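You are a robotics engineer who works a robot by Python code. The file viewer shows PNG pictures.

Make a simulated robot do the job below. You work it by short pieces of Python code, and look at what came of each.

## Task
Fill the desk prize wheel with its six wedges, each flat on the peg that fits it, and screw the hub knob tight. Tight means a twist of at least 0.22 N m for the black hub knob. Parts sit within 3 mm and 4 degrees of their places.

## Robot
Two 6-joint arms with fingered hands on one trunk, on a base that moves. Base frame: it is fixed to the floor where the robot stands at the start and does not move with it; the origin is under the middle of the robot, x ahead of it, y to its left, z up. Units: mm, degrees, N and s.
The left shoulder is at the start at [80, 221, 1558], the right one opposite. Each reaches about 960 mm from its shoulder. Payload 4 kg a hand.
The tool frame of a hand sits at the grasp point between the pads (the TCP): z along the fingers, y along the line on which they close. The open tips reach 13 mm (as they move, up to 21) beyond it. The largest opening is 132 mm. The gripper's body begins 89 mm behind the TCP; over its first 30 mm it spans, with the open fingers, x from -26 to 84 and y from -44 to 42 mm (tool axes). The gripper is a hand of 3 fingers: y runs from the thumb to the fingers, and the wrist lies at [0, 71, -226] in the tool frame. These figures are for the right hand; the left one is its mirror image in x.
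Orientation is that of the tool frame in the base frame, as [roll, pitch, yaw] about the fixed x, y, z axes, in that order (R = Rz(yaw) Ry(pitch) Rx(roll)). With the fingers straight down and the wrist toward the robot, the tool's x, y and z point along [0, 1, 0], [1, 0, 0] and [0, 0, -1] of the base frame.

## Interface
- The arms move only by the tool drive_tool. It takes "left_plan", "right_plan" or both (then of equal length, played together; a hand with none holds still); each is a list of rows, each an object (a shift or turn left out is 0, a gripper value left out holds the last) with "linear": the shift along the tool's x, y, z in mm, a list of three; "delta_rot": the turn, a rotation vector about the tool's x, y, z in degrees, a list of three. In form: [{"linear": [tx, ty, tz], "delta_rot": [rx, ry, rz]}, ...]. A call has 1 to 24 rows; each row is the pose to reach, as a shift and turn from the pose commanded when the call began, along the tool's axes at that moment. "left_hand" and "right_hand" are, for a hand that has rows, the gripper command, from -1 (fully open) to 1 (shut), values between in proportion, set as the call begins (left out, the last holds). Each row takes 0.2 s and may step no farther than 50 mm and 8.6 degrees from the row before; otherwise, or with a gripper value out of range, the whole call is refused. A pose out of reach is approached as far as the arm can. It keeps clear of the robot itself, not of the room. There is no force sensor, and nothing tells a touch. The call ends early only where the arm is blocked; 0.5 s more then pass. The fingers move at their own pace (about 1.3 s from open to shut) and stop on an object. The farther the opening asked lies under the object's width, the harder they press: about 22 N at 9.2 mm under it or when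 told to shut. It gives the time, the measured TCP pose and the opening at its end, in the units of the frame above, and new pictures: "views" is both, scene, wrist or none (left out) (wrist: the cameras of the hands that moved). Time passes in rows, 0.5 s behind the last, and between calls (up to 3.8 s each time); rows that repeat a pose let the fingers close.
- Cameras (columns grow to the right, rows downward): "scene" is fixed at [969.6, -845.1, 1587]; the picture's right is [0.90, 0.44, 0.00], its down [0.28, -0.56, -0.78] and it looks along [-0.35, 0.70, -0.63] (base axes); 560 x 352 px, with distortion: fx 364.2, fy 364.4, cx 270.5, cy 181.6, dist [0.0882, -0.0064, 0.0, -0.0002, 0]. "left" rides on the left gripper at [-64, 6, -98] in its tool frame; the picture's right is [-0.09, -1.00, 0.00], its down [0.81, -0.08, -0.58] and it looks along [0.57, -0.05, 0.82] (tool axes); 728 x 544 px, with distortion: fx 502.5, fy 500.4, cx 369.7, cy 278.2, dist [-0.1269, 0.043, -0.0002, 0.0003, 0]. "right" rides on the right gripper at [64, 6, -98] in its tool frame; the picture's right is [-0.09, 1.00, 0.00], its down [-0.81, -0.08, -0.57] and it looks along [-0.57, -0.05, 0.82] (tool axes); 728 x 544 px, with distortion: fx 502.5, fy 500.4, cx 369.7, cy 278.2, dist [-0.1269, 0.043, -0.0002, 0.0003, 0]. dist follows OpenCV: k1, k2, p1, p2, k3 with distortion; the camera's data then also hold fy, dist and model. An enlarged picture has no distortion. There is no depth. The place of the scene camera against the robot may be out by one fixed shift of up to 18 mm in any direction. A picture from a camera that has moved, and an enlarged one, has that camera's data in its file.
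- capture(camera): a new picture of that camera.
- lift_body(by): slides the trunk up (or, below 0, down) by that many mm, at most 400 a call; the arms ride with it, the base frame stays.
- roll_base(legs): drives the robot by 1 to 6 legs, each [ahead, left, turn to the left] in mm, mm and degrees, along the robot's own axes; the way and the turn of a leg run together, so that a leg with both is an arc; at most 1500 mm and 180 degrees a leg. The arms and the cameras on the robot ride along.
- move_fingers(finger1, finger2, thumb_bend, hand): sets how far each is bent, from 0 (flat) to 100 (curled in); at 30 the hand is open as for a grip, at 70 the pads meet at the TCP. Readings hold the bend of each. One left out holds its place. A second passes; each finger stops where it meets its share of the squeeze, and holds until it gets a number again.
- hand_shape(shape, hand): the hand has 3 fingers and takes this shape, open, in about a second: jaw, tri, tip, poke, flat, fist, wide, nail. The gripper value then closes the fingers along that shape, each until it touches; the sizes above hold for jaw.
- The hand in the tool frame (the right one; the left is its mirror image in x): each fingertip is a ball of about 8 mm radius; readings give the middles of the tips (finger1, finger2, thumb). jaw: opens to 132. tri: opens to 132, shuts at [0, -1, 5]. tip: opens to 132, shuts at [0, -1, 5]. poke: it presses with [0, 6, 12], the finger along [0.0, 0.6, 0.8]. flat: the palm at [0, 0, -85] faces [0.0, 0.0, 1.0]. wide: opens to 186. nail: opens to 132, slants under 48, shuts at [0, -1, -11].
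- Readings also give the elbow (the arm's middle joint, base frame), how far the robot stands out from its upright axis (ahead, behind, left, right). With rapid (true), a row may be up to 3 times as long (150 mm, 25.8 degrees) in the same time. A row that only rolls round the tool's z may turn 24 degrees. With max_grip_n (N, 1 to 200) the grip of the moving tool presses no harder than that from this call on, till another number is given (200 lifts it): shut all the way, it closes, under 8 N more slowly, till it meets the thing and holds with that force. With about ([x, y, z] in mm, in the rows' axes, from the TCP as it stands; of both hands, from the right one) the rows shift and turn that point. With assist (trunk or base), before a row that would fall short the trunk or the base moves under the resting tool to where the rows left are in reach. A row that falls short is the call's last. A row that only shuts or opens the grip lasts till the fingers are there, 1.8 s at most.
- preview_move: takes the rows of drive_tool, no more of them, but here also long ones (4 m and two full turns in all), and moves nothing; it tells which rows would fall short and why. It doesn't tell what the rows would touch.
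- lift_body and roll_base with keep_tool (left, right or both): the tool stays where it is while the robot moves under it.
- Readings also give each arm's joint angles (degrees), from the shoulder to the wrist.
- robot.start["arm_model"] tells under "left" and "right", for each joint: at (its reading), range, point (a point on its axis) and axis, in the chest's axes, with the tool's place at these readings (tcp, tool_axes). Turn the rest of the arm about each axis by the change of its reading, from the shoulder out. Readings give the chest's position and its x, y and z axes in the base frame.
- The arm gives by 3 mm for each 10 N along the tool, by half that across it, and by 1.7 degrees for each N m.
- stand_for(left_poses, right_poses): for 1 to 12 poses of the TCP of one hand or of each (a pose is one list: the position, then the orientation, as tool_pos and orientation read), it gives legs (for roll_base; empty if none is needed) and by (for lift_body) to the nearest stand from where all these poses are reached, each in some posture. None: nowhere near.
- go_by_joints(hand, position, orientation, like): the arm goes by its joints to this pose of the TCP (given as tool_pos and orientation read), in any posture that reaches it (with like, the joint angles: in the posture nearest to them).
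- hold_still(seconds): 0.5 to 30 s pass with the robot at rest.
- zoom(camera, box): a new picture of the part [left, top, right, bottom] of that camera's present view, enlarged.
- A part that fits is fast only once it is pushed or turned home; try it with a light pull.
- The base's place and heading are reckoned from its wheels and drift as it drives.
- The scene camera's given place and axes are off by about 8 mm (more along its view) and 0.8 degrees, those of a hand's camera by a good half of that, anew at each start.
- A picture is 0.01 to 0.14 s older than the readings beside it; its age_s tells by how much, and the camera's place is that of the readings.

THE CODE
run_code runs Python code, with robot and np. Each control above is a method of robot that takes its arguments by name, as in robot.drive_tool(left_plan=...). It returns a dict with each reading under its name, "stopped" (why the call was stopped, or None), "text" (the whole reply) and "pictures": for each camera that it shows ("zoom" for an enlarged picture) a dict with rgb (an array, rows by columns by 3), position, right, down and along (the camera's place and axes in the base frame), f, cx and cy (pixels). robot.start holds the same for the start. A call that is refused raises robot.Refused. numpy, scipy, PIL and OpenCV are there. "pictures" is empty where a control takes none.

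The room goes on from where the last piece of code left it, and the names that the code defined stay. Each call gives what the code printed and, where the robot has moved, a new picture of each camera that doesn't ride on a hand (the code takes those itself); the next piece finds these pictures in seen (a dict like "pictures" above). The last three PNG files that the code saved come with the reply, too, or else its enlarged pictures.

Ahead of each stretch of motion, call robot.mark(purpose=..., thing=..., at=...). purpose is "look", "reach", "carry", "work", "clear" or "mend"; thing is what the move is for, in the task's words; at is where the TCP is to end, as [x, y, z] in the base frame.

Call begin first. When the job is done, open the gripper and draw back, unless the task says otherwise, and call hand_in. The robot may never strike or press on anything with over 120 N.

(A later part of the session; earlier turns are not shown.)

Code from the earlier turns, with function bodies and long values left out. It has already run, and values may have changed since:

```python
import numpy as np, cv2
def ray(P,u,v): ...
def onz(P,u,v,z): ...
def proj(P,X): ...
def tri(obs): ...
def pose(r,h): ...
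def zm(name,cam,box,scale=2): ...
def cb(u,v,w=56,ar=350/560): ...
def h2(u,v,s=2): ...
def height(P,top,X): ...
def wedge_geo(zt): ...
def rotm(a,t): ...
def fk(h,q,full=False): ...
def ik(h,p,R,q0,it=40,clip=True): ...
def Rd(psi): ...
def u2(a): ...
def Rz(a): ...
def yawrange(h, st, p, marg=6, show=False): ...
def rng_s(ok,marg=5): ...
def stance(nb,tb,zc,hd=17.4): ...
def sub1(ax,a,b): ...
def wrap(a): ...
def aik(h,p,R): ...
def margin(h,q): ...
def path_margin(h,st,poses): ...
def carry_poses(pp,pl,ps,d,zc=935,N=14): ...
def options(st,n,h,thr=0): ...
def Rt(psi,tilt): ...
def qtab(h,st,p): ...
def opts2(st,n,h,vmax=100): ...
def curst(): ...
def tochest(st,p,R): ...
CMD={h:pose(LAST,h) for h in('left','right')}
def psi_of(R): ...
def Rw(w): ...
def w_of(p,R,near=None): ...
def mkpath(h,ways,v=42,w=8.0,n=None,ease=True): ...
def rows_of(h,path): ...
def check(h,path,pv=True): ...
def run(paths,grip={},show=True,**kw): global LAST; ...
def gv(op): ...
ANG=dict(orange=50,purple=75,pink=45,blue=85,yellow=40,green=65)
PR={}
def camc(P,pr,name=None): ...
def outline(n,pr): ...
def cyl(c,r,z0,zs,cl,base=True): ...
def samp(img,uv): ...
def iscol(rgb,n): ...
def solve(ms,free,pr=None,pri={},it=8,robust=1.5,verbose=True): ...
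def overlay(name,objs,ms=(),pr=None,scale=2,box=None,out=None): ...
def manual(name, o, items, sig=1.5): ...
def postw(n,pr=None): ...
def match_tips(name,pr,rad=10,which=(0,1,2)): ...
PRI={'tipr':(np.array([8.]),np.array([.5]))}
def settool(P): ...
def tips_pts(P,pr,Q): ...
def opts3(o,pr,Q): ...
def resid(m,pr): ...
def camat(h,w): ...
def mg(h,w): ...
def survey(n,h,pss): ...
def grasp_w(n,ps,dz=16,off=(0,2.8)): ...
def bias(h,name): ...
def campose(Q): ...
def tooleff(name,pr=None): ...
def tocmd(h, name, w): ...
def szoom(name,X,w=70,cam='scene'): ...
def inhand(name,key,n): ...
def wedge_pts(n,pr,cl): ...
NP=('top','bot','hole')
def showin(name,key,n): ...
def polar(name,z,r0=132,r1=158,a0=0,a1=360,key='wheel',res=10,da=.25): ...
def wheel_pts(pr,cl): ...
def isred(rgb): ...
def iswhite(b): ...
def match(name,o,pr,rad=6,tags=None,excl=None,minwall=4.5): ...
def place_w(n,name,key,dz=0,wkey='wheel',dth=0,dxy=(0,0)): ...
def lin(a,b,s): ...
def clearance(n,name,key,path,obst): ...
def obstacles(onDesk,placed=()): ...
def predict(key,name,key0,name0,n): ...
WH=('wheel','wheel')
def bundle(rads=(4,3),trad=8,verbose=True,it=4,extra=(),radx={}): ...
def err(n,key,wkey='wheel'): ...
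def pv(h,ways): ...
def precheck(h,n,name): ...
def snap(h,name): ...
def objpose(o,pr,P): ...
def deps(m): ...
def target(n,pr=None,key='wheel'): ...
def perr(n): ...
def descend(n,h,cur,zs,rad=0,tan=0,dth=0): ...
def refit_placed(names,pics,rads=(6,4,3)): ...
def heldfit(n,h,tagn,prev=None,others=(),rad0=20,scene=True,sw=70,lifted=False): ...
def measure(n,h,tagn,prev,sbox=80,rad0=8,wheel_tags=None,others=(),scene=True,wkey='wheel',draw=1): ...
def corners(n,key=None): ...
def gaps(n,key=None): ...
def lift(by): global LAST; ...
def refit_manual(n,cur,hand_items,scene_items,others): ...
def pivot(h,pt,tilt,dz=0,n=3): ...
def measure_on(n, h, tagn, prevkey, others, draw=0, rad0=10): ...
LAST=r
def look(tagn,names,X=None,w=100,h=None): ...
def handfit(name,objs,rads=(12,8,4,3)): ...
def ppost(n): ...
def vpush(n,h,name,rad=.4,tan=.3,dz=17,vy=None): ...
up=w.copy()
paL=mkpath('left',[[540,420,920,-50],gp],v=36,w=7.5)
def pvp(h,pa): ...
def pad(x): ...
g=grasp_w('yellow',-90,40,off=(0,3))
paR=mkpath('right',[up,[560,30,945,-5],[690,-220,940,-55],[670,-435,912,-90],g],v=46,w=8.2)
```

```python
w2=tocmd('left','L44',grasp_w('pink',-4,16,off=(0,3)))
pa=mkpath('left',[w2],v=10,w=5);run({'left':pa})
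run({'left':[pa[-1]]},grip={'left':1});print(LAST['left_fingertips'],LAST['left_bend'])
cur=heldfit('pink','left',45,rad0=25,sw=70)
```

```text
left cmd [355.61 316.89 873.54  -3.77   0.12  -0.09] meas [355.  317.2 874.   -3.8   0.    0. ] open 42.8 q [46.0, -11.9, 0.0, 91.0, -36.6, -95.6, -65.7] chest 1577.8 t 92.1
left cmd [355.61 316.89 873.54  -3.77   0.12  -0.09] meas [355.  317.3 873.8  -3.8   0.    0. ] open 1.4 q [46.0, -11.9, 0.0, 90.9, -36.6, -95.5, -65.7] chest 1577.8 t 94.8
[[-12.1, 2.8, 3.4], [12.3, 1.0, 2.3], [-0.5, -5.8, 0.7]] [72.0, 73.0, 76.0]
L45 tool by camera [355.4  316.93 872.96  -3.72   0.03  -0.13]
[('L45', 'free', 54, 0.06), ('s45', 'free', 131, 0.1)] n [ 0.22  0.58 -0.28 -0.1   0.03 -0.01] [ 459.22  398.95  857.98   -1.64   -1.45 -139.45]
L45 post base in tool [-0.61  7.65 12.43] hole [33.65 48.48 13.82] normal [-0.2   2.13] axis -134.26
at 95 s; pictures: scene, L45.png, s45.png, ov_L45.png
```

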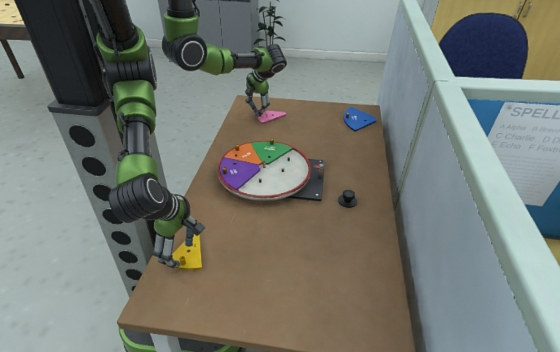

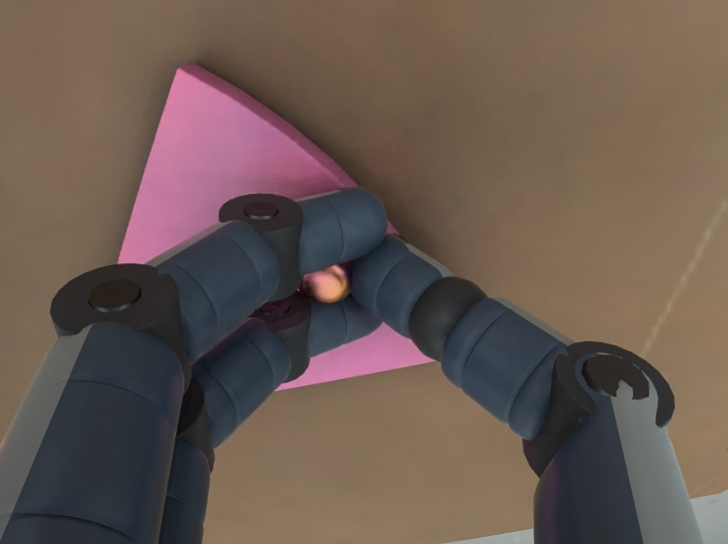

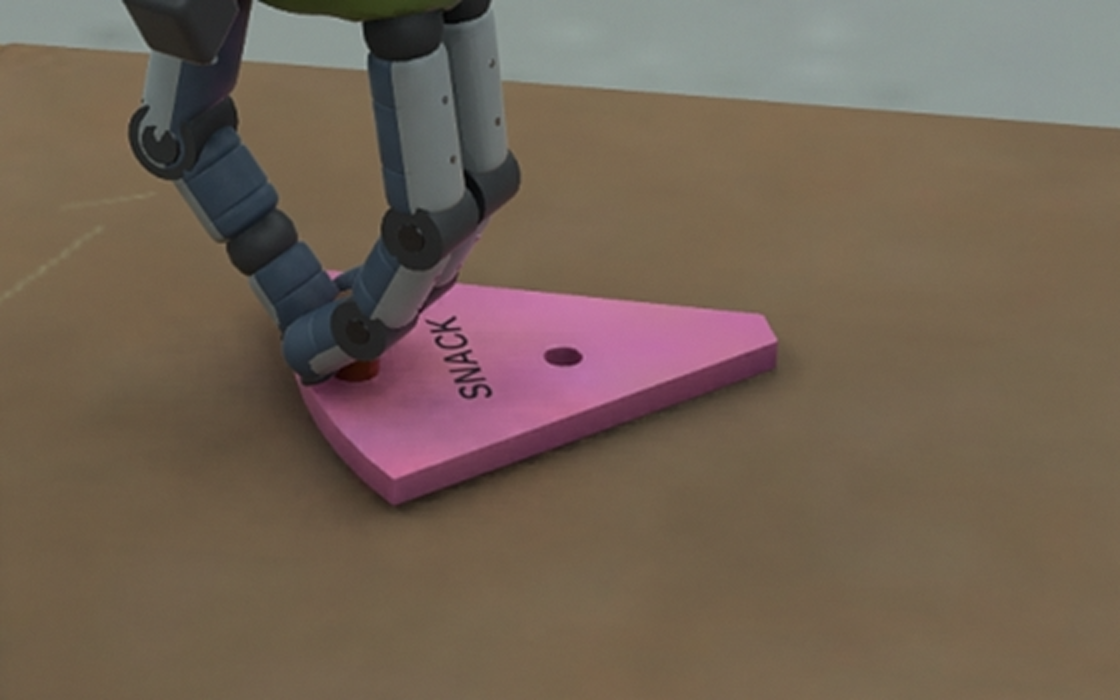

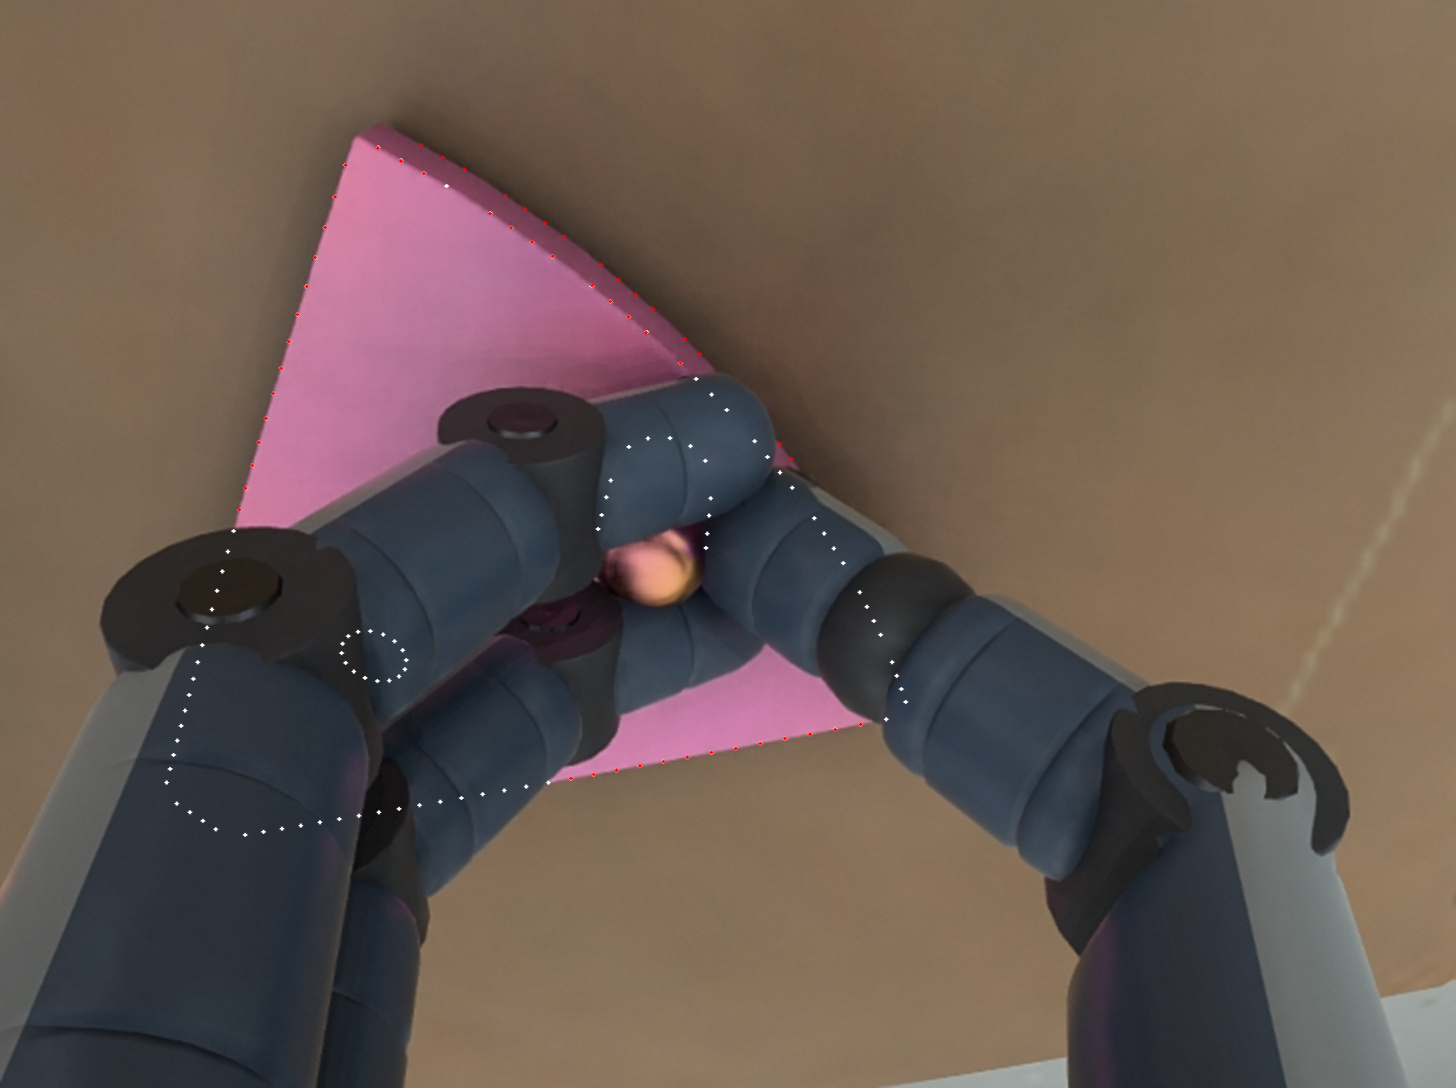

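```python
def minclear(n,name,key,path,obst):
    t,R=inhand(name,key,n)
    g=np.array([[r*np.cos(a),r*np.sin(a),-PR['geo'][3]] for r in np.linspace(18,140,16) for a in np.radians(np.linspace(-ANG[n]/2,ANG[n]/2,17))]);out=[]
    for x in path:
        X=(g@R.T+t)@Rw(x).T+x[:3];c=X[:,2].min()-(PR['zd'][0]-7.4)
        for nm,(cx,cy,r,z) in obst.items():
            k=np.hypot(X[:,0]-cx,X[:,1]-cy)<r+8
            if k.any():c=min(c,X[k,2].min()-z)
        out.append(c)
    return out
wh=place_w('pink',*cur,24);print(wh,mg('left',wh))
p0=w_of(*CMD['left'],near=0);a0=p0.copy();a0[2]+=22;a0[4]=-3
ob=obstacles(['blue','yellow'],['purple','orange','green']);best=[]
for ax,ay in[(480,280),(540,270),(600,250)]:
  for aps in(15,30,45):
    for at in(-12,-18):
      for bx,by in[(570,60),(620,60)]:
        for bt in(-8,-14):
          a=np.r_[ax,ay,925,aps,at,0];b=np.r_[bx,by,945,wh[3]-3,bt,0];c_=wh.copy();c_[:3]+=[5,28,10];c_[4]-=2
          pa=mkpath('left',[a0,a,b,c_,wh],v=36,w=7.5)
          ms_=[mg('left',x)[0] for x in pa]
          if None in ms_:continue
          best.append((min(ms_),round(min(minclear('pink',*cur,pa[2:-2],ob))),len(pa),ax,aps,at,bx,bt))
for b in sorted(best,reverse=True)[:25]:print(b)
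```

```text
[ 573.25 -135.7   924.2    59.98   -2.13   -0.2 ] (22.5, array([-41.,  -6.,  94.,  38., -92.,  84.]))
(3.1, 16, 21, 600, 45, -18, 620, -14)
(3.0, 16, 21, 600, 45, -18, 570, -14)
(2.7, 16, 21, 540, 45, -18, 620, -14)
(2.6, 9, 21, 540, 45, -18, 570, -14)
(2.5, 9, 21, 480, 45, -18, 570, -14)
(2.3, 16, 22, 480, 45, -18, 620, -14)
(2.2, 16, 21, 600, 30, -18, 620, -14)
(2.0, 16, 21, 600, 30, -18, 570, -14)
(1.7, 14, 19, 540, 30, -18, 570, -14)
(1.7, 9, 20, 480, 30, -18, 570, -14)
(1.6, 16, 20, 540, 30, -18, 620, -14)
(1.5, 16, 20, 480, 30, -18, 620, -14)
(1.1, 14, 18, 480, 15, -18, 570, -14)
(1.0, 16, 21, 600, 15, -18, 620, -14)
(1.0, 16, 21, 600, 15, -18, 570, -14)
(0.9, 9, 20, 540, 15, -18, 570, -14)
(0.8, 16, 19, 480, 15, -18, 620, -14)
(0.8, 15, 21, 600, 45, -18, 620, -8)
(0.7, 16, 20, 540, 15, -18, 620, -14)
(0.4, 11, 21, 600, 45, -18, 570, -8)
(0.1, 15, 21, 540, 45, -18, 620, -8)
(-0.3, 11, 21, 540, 45, -18, 570, -8)
(-0.4, 16, 22, 480, 45, -18, 620, -8)
(-0.4, 15, 21, 600, 30, -18, 620, -8)
(-0.7, 11, 21, 480, 45, -18, 570, -8)
at 95 s; pictures: none, as the robot has not moved
```

```python
wh=place_w('pink',*cur,24);print(wh)
p0=w_of(*CMD['left'],near=0);print(p0)
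a0=p0+[0,0,22,0,-3,0];a=np.array([560,260,925,45,-18,0.]);b=np.array([620,60,945,57,-14,0.]);c_=wh+[5,28,10,0,-2,0]
pa=mkpath('left',[a0,a,b,c_,wh],v=36,w=7.5);print(len(pa));check('left',pa)
ob=obstacles(['blue','yellow'],['purple','orange','green']);clearance('pink',*cur,pa,ob)
```

```text
[ 573.25 -135.7   924.2    59.98   -2.13   -0.2 ]
[355.61 316.89 873.54  -3.77   0.12  -0.09]
21
left 21 rows; margins [18, 15, 11, 8, 5, 4, 3, 3, 3, 3, 3, 3, 4, 6, 7, 9, 11, 14, 17, 20, 22]
 q end [-41.21  -6.4   94.45  37.69 -92.48  83.51]
every row is in reach
left fingertips at the last pose, as now bent (base frame): [[584.0, -139.0, 922.0], [562.0, -129.0, 923.0], [569.0, -140.0, 924.0]]
['desk 22', 'desk 33', 'desk 36', 'desk 38', 'desk 40', 'desk 41', 'desk 42', 'desk 45', 'desk 50', 'desk 55', 'desk 59', 'desk 63', 'wheel 29', 'wheel 31', 'pegyellow 30', 'pegblue 28', 'pegblue 30', 'stud 18', 'stud 15', 'stud 9', 'pegpink 10']
at 95 s; pictures: scene
```

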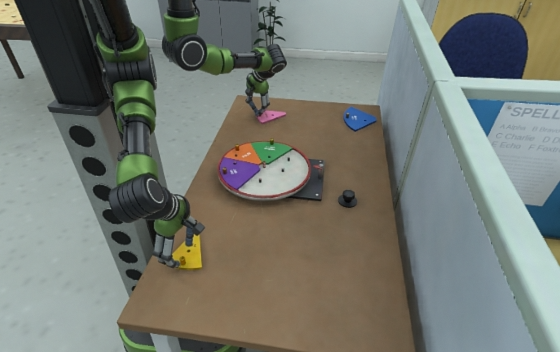

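```python
robot.mark(purpose='carry',thing='pink wedge',at=[573,-136,924])
a1=p0+[6,-2,32,2,-4,0]
pa=mkpath('left',[p0+[0,0,10,0,-1,0],a1],v=20,w=7.5);print(len(pa));run({'left':pa})
cur=heldfit('pink','left',46,prev=cur,rad0=20)
print(LAST['left_fingertips'])
```

```text
3
left cmd [361.61 314.89 905.54  -1.77  -3.88  -0.09] meas [361.6 315.6 906.3  -2.1  -3.6  -0. ] open 0.0 q [47.6, -13.9, 0.0, 98.9, -33.6, -98.9, -68.7] chest 1577.8 t 95.9
L46 tool by camera [362.19 313.38 906.04  -2.06  -3.79   0.02]
[('L46', 'free', 46, 0.09), ('s46', 'free', 124, 0.08)] n [ 0.5   0.02 -0.47 -0.07  0.06  0.1 ] [ 464.14  398.15  900.29    2.56    2.5  -137.46]
L46 post base in tool [-0.71  8.37 12.29] hole [33.84 48.98 12.45] normal [0.16 0.1 ] axis -134.65
[[-11.8, 2.5, 3.5], [11.8, -0.2, 1.9], [0.3, -4.5, 1.1]]
at 96 s; pictures: scene, L46.png, s46.png, ov_L46.png
```

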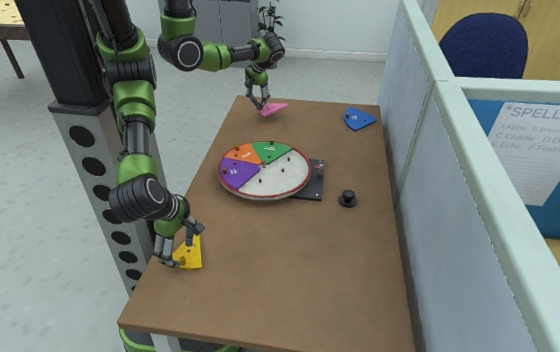

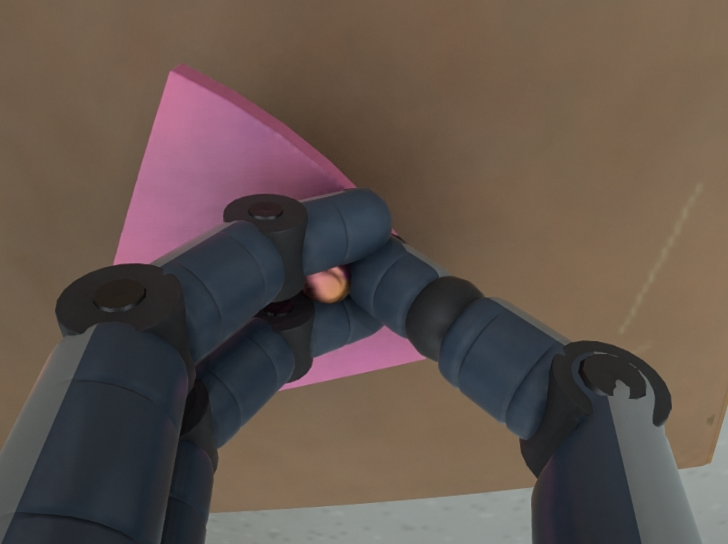

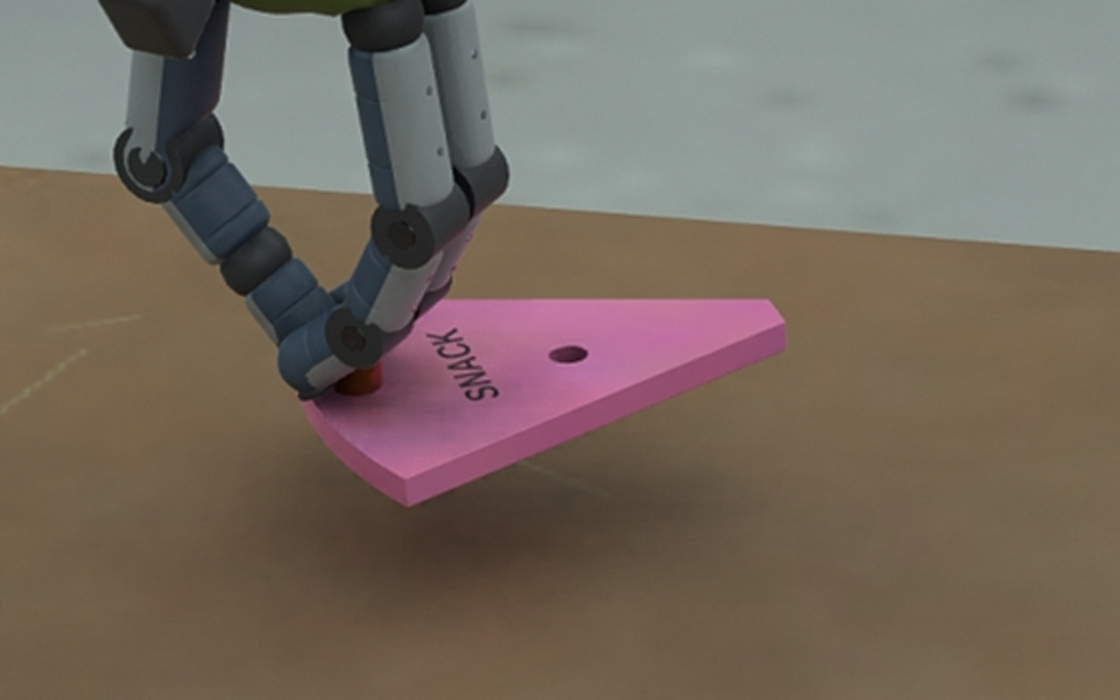

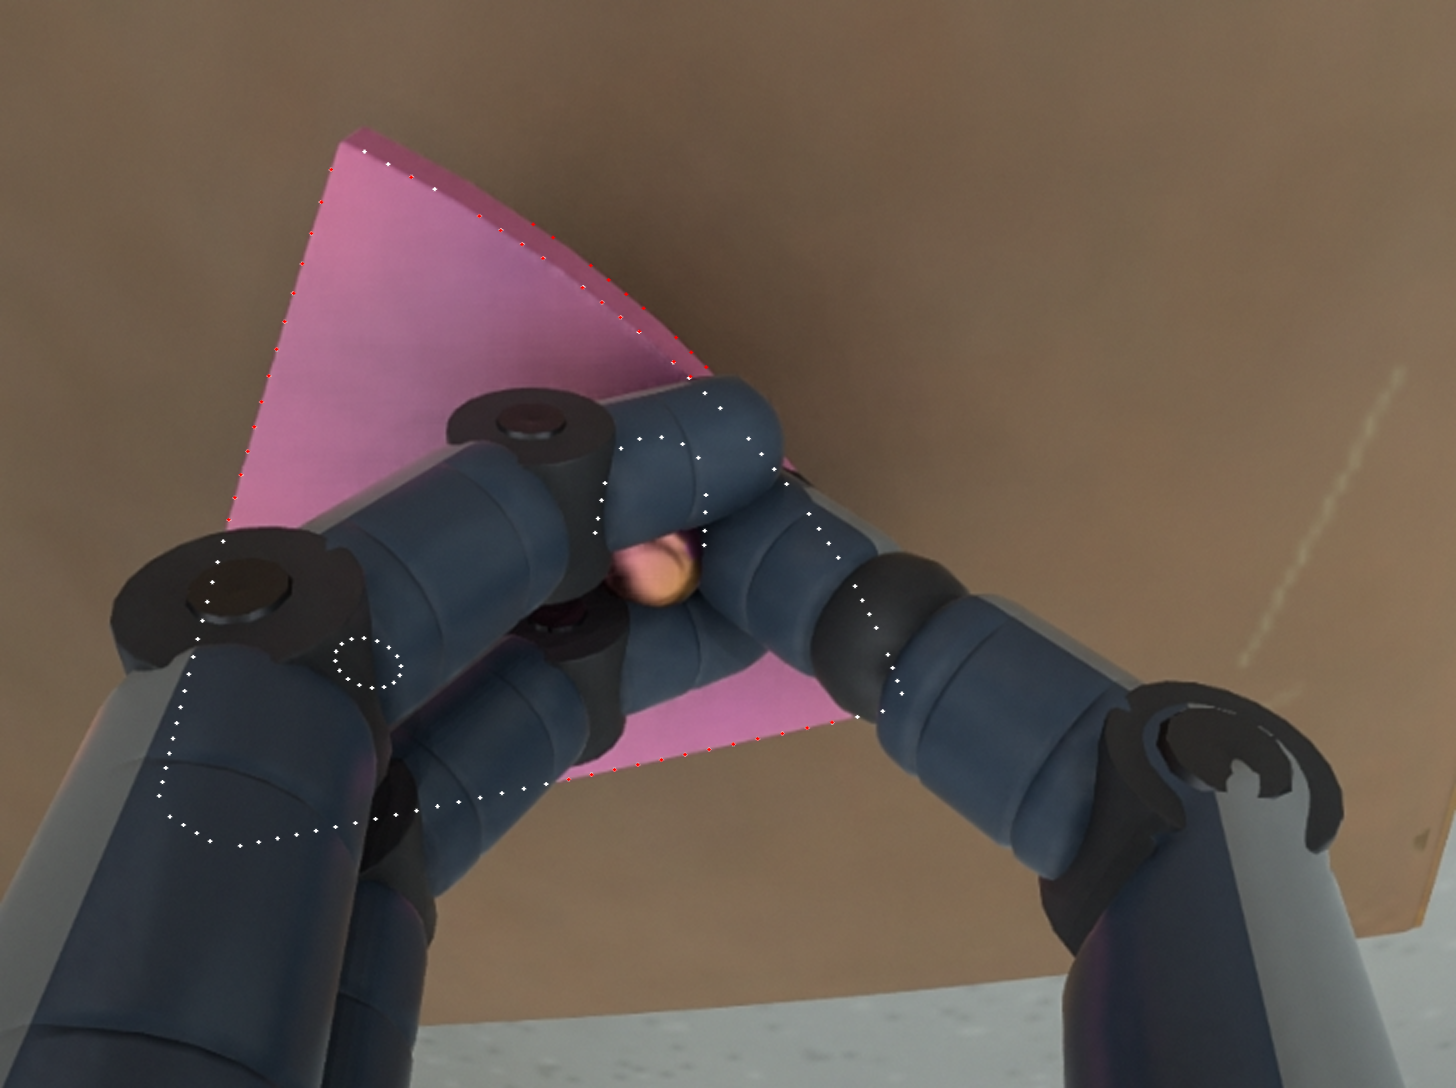

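```python
wh=place_w('pink',*cur,24);print(wh)
a=np.array([560,260,928,45,-18,0.]);b=np.array([620,60,948,57,-14,0.]);c_=wh+[5,28,12,0,-4,0]
pa=mkpath('left',[a,b,c_,wh],v=36,w=7.5);print(len(pa));check('left',pa)
clearance('pink',*cur,pa,ob)
for x in pa:print(x.round(1))
```

```text
[ 573.04 -135.9   924.35   59.57   -0.1     0.16]
20
left 20 rows; margins [13, 9, 6, 4, 2, 2, 3, 2, 2, 2, 3, 4, 5, 7, 9, 11, 13, 16, 19, 21]
 q end [-39.91  -5.94  93.62  39.53 -93.78  82.28]
every row is in reach
left fingertips at the last pose, as now bent (base frame): [[583.0, -140.0, 922.0], [561.0, -130.0, 923.0], [570.0, -139.0, 924.0]]
['desk 33', 'desk 34', 'desk 36', 'desk 38', 'desk 40', 'desk 42', 'desk 46', 'desk 52', 'desk 57', 'desk 61', 'wheel 28', 'wheel 30', 'wheel 32', 'pegyellow 33', 'pegblue 30', 'wheel 32', 'stud 21', 'stud 19', 'stud 12', 'pegpink 10']
[377.  314.6 906.8   1.9  -5.2  -0.1]
[405.  312.9 909.3   8.7  -7.7  -0.1]
[433.2 309.4 911.9  15.4 -10.1  -0.1]
[461.5 303.9 914.6  22.2 -12.4  -0. ]
[490.3 296.  917.7  29.1 -14.5  -0. ]
[519.7 284.8 921.3  36.  -16.5  -0. ]
[549.3 268.4 925.9  42.7 -17.8  -0. ]
[572.7 244.  931.2  47.5 -17.9   0. ]
[587.8 213.5 935.9  50.3 -17.5   0. ]
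[599.3 181.3 939.8  52.4 -16.9   0. ]
[608.3 148.2 943.2  54.  -16.2   0. ]
[615.  114.5 945.9  55.4 -15.5   0. ]
[619.2  80.4 947.6  56.5 -14.6   0. ]
[619.4  46.  947.9  57.3 -13.5   0. ]
[613.6  12.1 947.1  58.1 -12.2   0. ]
[604.2 -21.  945.4  58.7 -10.5   0.1]
[593.4 -53.6 942.8  59.2  -8.5   0.1]
[583.3 -86.3 939.3  59.5  -6.    0.1]
[ 575.9 -119.2  932.8   59.6   -2.7    0.2]
[ 573.  -135.9  924.3   59.6   -0.1    0.2]
at 96 s; pictures: scene
```

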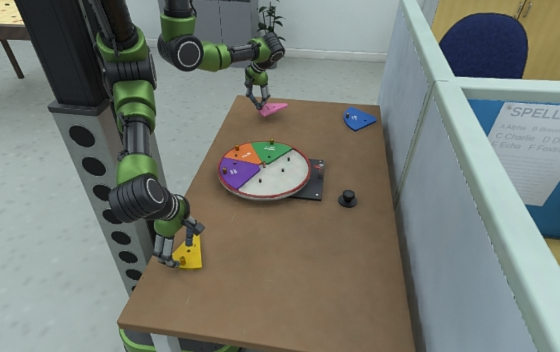

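```python
a=np.array([560,260,928,45,-19,0.]);b=np.array([620,60,948,57,-15,0.])
pa=mkpath('left',[a,b,c_,wh],v=36,w=7.5);t=pvp('left',pa);print(t)
if 'every row' in t:
    run({'left':pa})
    cur=measure('pink','left',47,cur,others=[('placed','purple'),('placed','orange'),('placed','green')],rad0=10,draw=2)
    gaps('pink',cur[1])
```

```text
every row is in reach
left cmd [ 573.04 -135.9   924.35   59.57   -0.1     0.16] meas [ 571.3 -136.   924.8   59.4   -0.1    0.3] open 0.0 q [-40.5, -6.4, 0.0, 94.5, 39.5, -93.8, 82.8] chest 1577.0 t 100.5
L47 tool by camera [ 573.46 -137.96  923.06   59.45   -0.13    0.33]
[('L47', 'wheel', 35, 0.29), ('L47', 'placed', 41, 0.21), ('L47', 'placed', 2, 0.18), ('L47', 'placed', 3, 0.11), ('L47', 'free', 52, 0.1), ('s47', 'free', 95, 0.16)] n [-1.03  3.    0.12  0.2   0.03  0.03]
L47 post base in tool [-0.88  9.13 12.42] hole [33.6  49.8  12.04] normal [ 0.43 -0.9 ] axis -134.54
pink hole err (radial,tang,z) [-0.41 -0.28 24.53] yaw -0.23 tilt [0.92 0.5 ] | tip [-0.45 -0.05 24.84] c1 [-0.65 -0.49 23.12] mid [-0.43 -0.54 23.88] c9 [-0.21 -0.51 24.82]
pink gaps ['to purple tip 1.53 out 0.55'] rim [1.44 1.42 1.32]
at 100 s; pictures: scene, s47.png, ov_L47.png, ov_s47.png
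```

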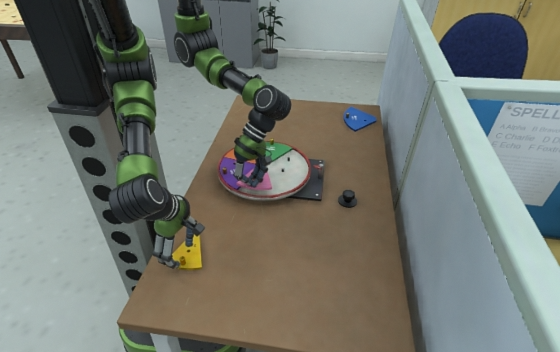

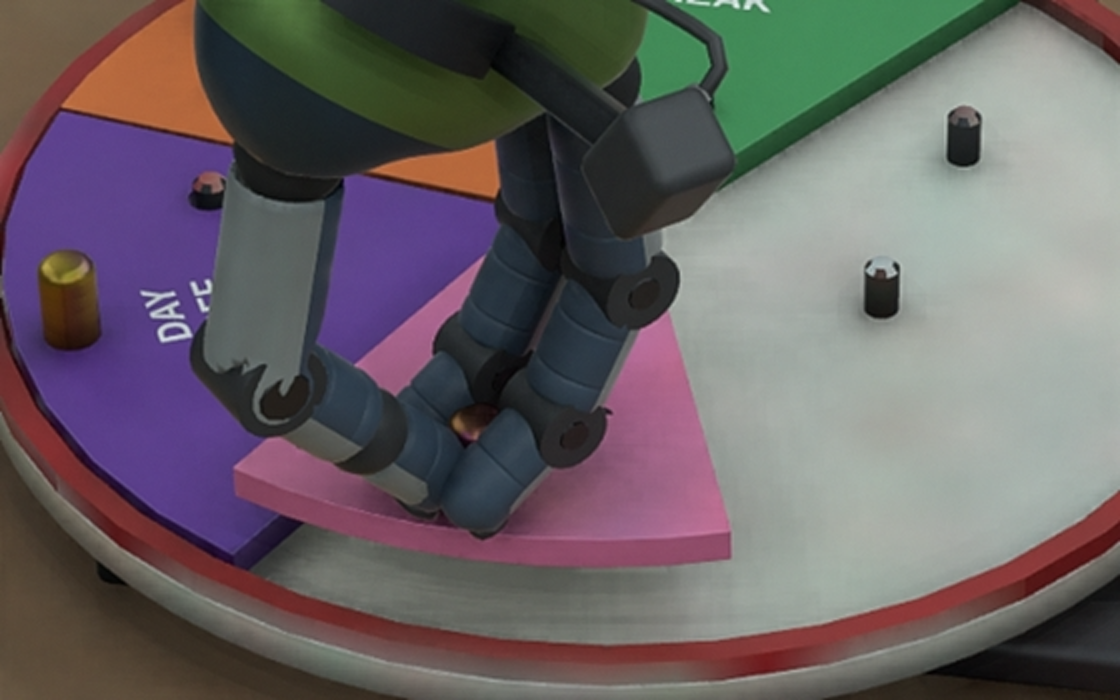

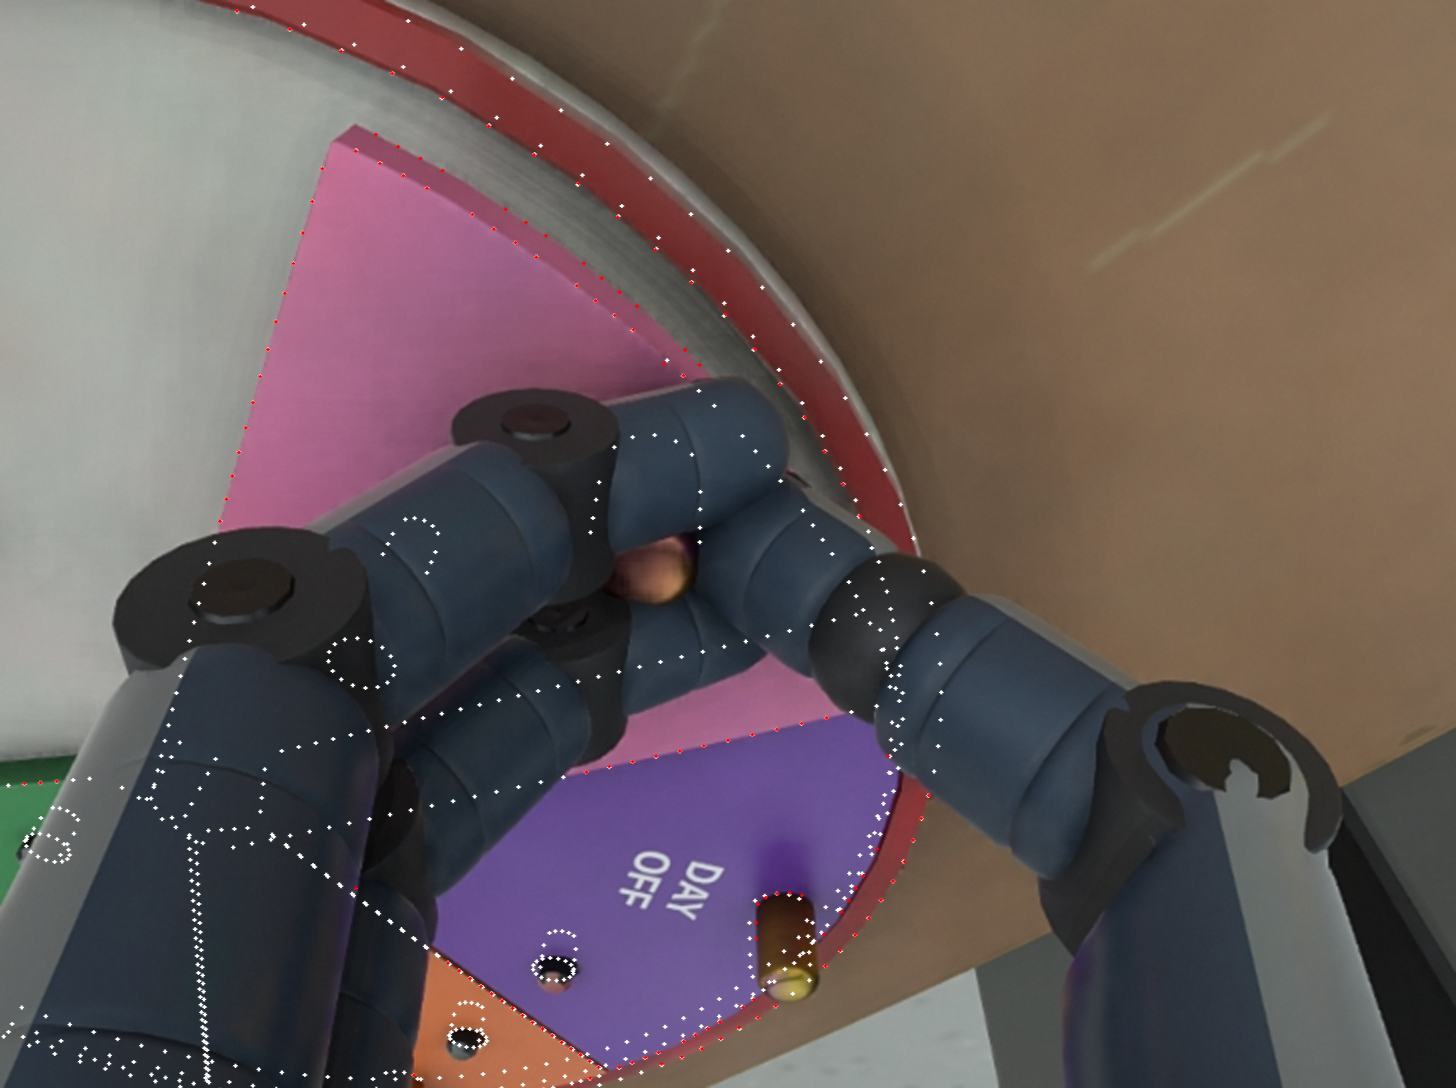

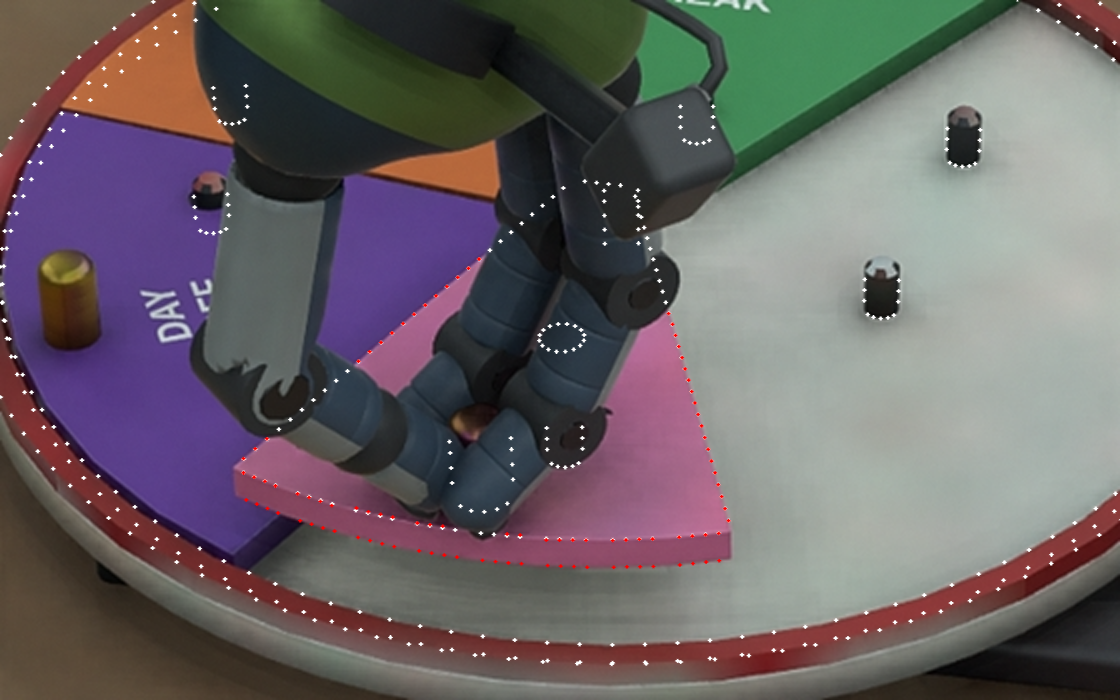

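```python
robot.mark(purpose='carry',thing='pink wedge',at=[573,-136,900])
descend('pink','left',cur,[19,14,10],rad=-0.2,tan=0.1,dth=0.25)
cur=measure('pink','left',48,cur,others=[('placed','purple'),('placed','orange'),('placed','green')],rad0=8,draw=0)
gaps('pink',cur[1])
```

```text
shift [  1.09   0.08 -13.83   0.48   1.01   0.31]
left cmd [ 574.13 -135.82  910.52   60.05    0.91    0.46] meas [ 573.6 -136.6  911.7   60.     1.1    0.3] open 0.0 q [-39.6, -5.8, 0.0, 91.4, 40.6, -92.3, 81.0] chest 1577.0 t 102.1
L48 tool by camera [ 574.66 -136.85  911.59   59.92    1.15    0.31]
[('L48', 'wheel', 29, 0.61), ('L48', 'placed', 34, 1.41), ('L48', 'placed', 0, None), ('L48', 'placed', 2, 1.41), ('L48', 'free', 54, 0.07), ('s48', 'free', 92, 0.14)] n [ 0.06  0.67  1.96 -0.05  0.05  0.13]
L48 post base in tool [-0.85  9.01 12.32] hole [33.54 49.75 11.82] normal [ 0.64 -1.25] axis -134.43
pink hole err (radial,tang,z) [0.15 0.08 9.66] yaw 0.05 tilt [ 0.19 -0.22] | tip [0.15 0.04 9.41] c1 [0.19 0.13 9.68] mid [0.15 0.14 9.9 ] c9 [ 0.11  0.13 10.04]
pink gaps ['to purple tip 1.79 out 1.39'] rim [0.78 0.75 0.74]
at 102 s; pictures: scene, L48.png, s48.png
```

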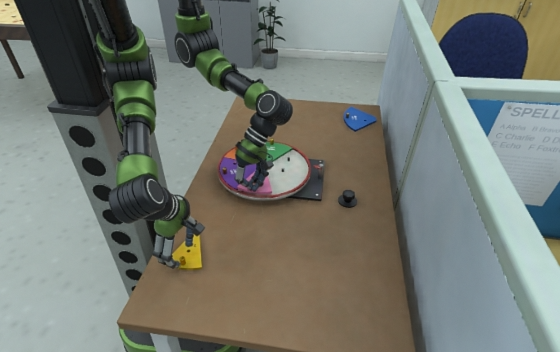

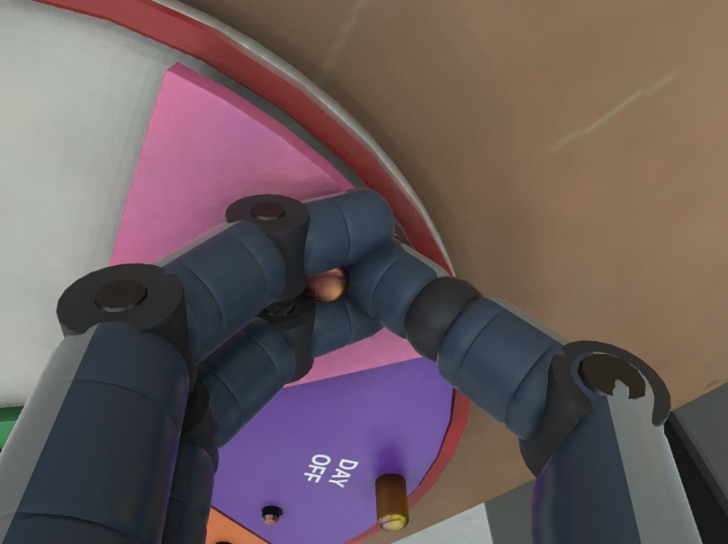

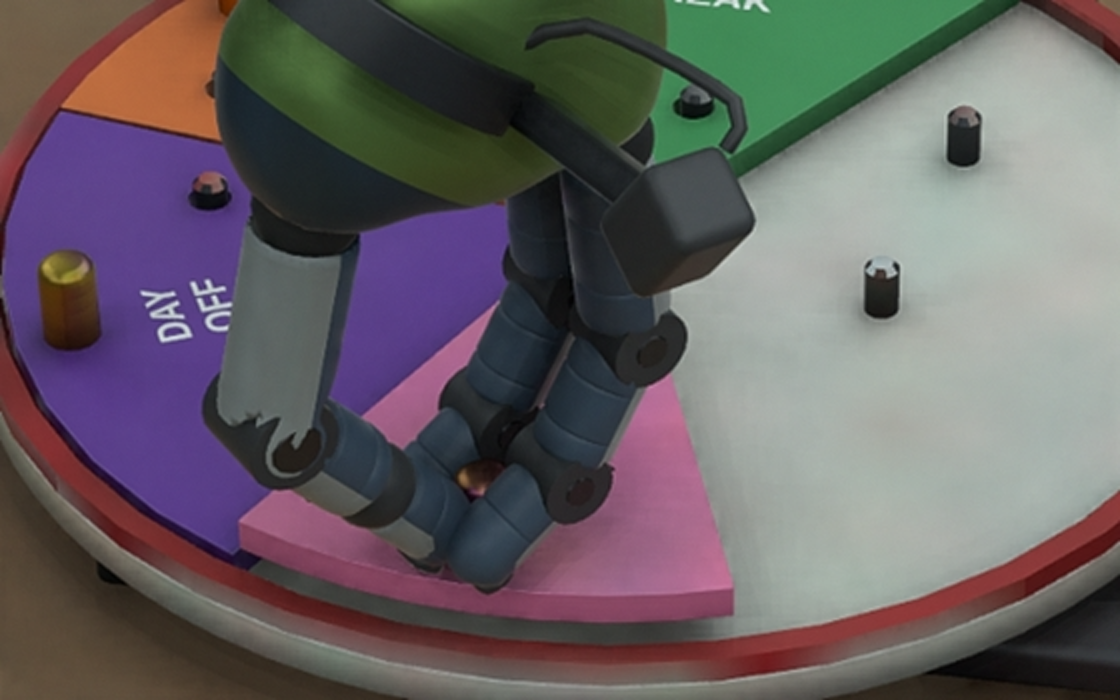

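```python
name='L48';key='f48';o=('free','pink',key)
L=[(name,WH,None),(name,('placed','purple'),('top','post')),(name,o,NP),('s48',o,NP)]
for rad in(8,8,6,4,3,3):
    ms=[match(a,b,PR,rad,c) for a,b,c in L]
    for m in ms:m['sig']*=rad/3
    solve(ms,[key,'n_'+name],pri=PRI,verbose=False)
print([(m['name'],m['o'][0],len(m['uv']),round(float(np.median(np.abs(resid(m,PR)))*m['sig']),2) if len(m['uv']) else None) for m in ms],'n',PR['n_'+name])
showin(name,key,'pink');err('pink',key);gaps('pink',key)
overlay(name,[o,WH,('placed','purple')],ms)
```

```text
[('L48', 'wheel', 30, 0.57), ('L48', 'placed', 34, 1.17), ('L48', 'free', 54, 0.09), ('s48', 'free', 92, 0.16)] n [-0.06  0.64  1.98 -0.07  0.1   0.17]
L48 post base in tool [-0.86  8.99 12.31] hole [33.54 49.73 11.77] normal [ 0.65 -1.3 ] axis -134.43
pink hole err (radial,tang,z) [0.14 0.08 9.64] yaw 0.04 tilt [ 0.18 -0.23] | tip [0.15 0.04 9.38] c1 [0.18 0.12 9.69] mid [0.14 0.13 9.9 ] c9 [ 0.1   0.12 10.02]
pink gaps ['to purple tip 1.79 out 1.38'] rim [0.78 0.75 0.75]
at 102 s; pictures: ov_L48.png
```

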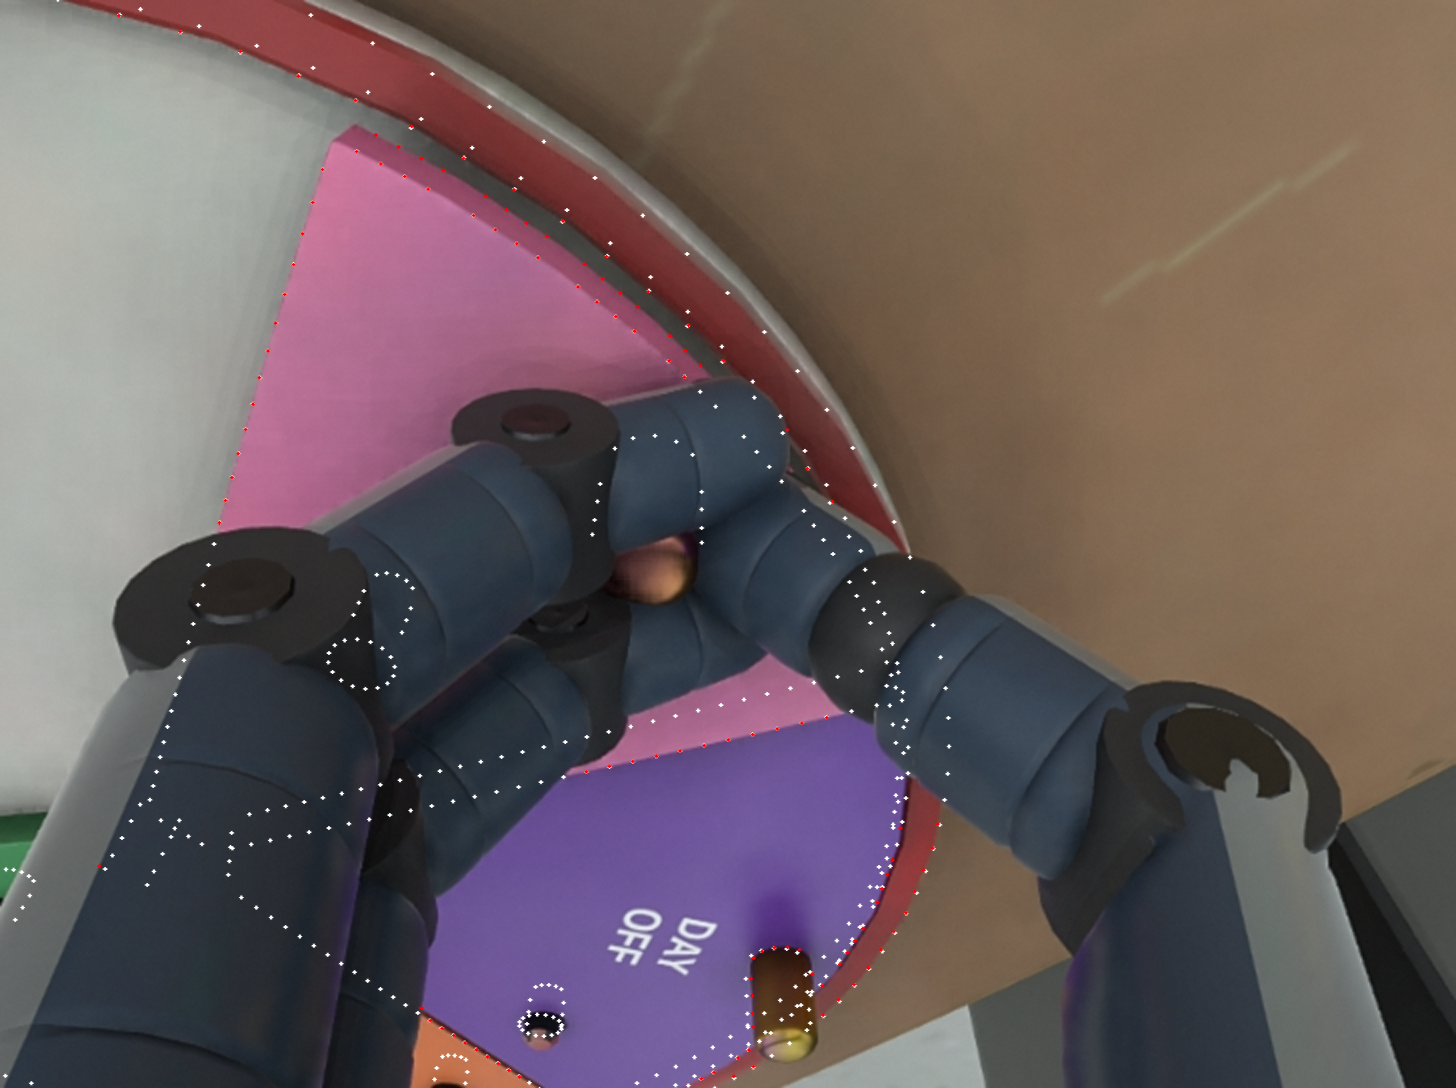

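```python
robot.mark(purpose='carry',thing='pink wedge',at=[574,-136,900])
descend('pink','left',cur,[6,2.5,-0.6],rad=-0.3,tan=0.0,dth=0.0)
cur=measure_on('pink','left',49,cur[1],others=[('placed','purple')],draw=0) if False else measure('pink','left',49,cur,others=[('placed','purple')],rad0=8,draw=1)
gaps('pink',cur[1]);print(LAST['left_fingertips'])
```

```text
shift [ -0.18   0.36 -10.45  -0.04  -0.04   0.29]
left cmd [ 573.95 -135.46  900.07   60.01    0.87    0.76] meas [ 573.  -135.2  901.2   59.9    0.8    0.7] open 0.0 q [-39.9, -5.5, 0.0, 89.4, 40.3, -91.2, 80.4] chest 1577.0 t 103.1
L49 tool by camera [ 574.12 -136.83  900.86   59.83    0.87    0.67]
[('L49', 'wheel', 22, 1.7), ('L49', 'placed', 29, 0.45), ('L49', 'free', 35, 0.17), ('s49', 'free', 60, 0.12)] n [-0.59  1.95  2.07 -0.15  0.14  0.44]
L49 post base in tool [-0.95  8.96 12.26] hole [33.27 49.84 11.26] normal [ 0.76 -2.04] axis -134.18
pink hole err (radial,tang,z) [-1.07 -0.62  0.53] yaw -0.50 tilt [0.53 0.58] | tip [-1.16 -0.13  0.99] c1 [-1.58 -1.1  -0.55] mid [-1.11 -1.19 -0.17] c9 [-0.64 -1.11  0.42]
pink gaps ['to purple tip 1.14 out -0.42'] rim [2.05 2.1  1.98]
[[-12.1, 0.7, 2.1], [11.8, -0.2, 1.9], [0.3, -4.5, 1.1]]
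at 103 s; pictures: scene, L49.png, s49.png, ov_L49.png
```

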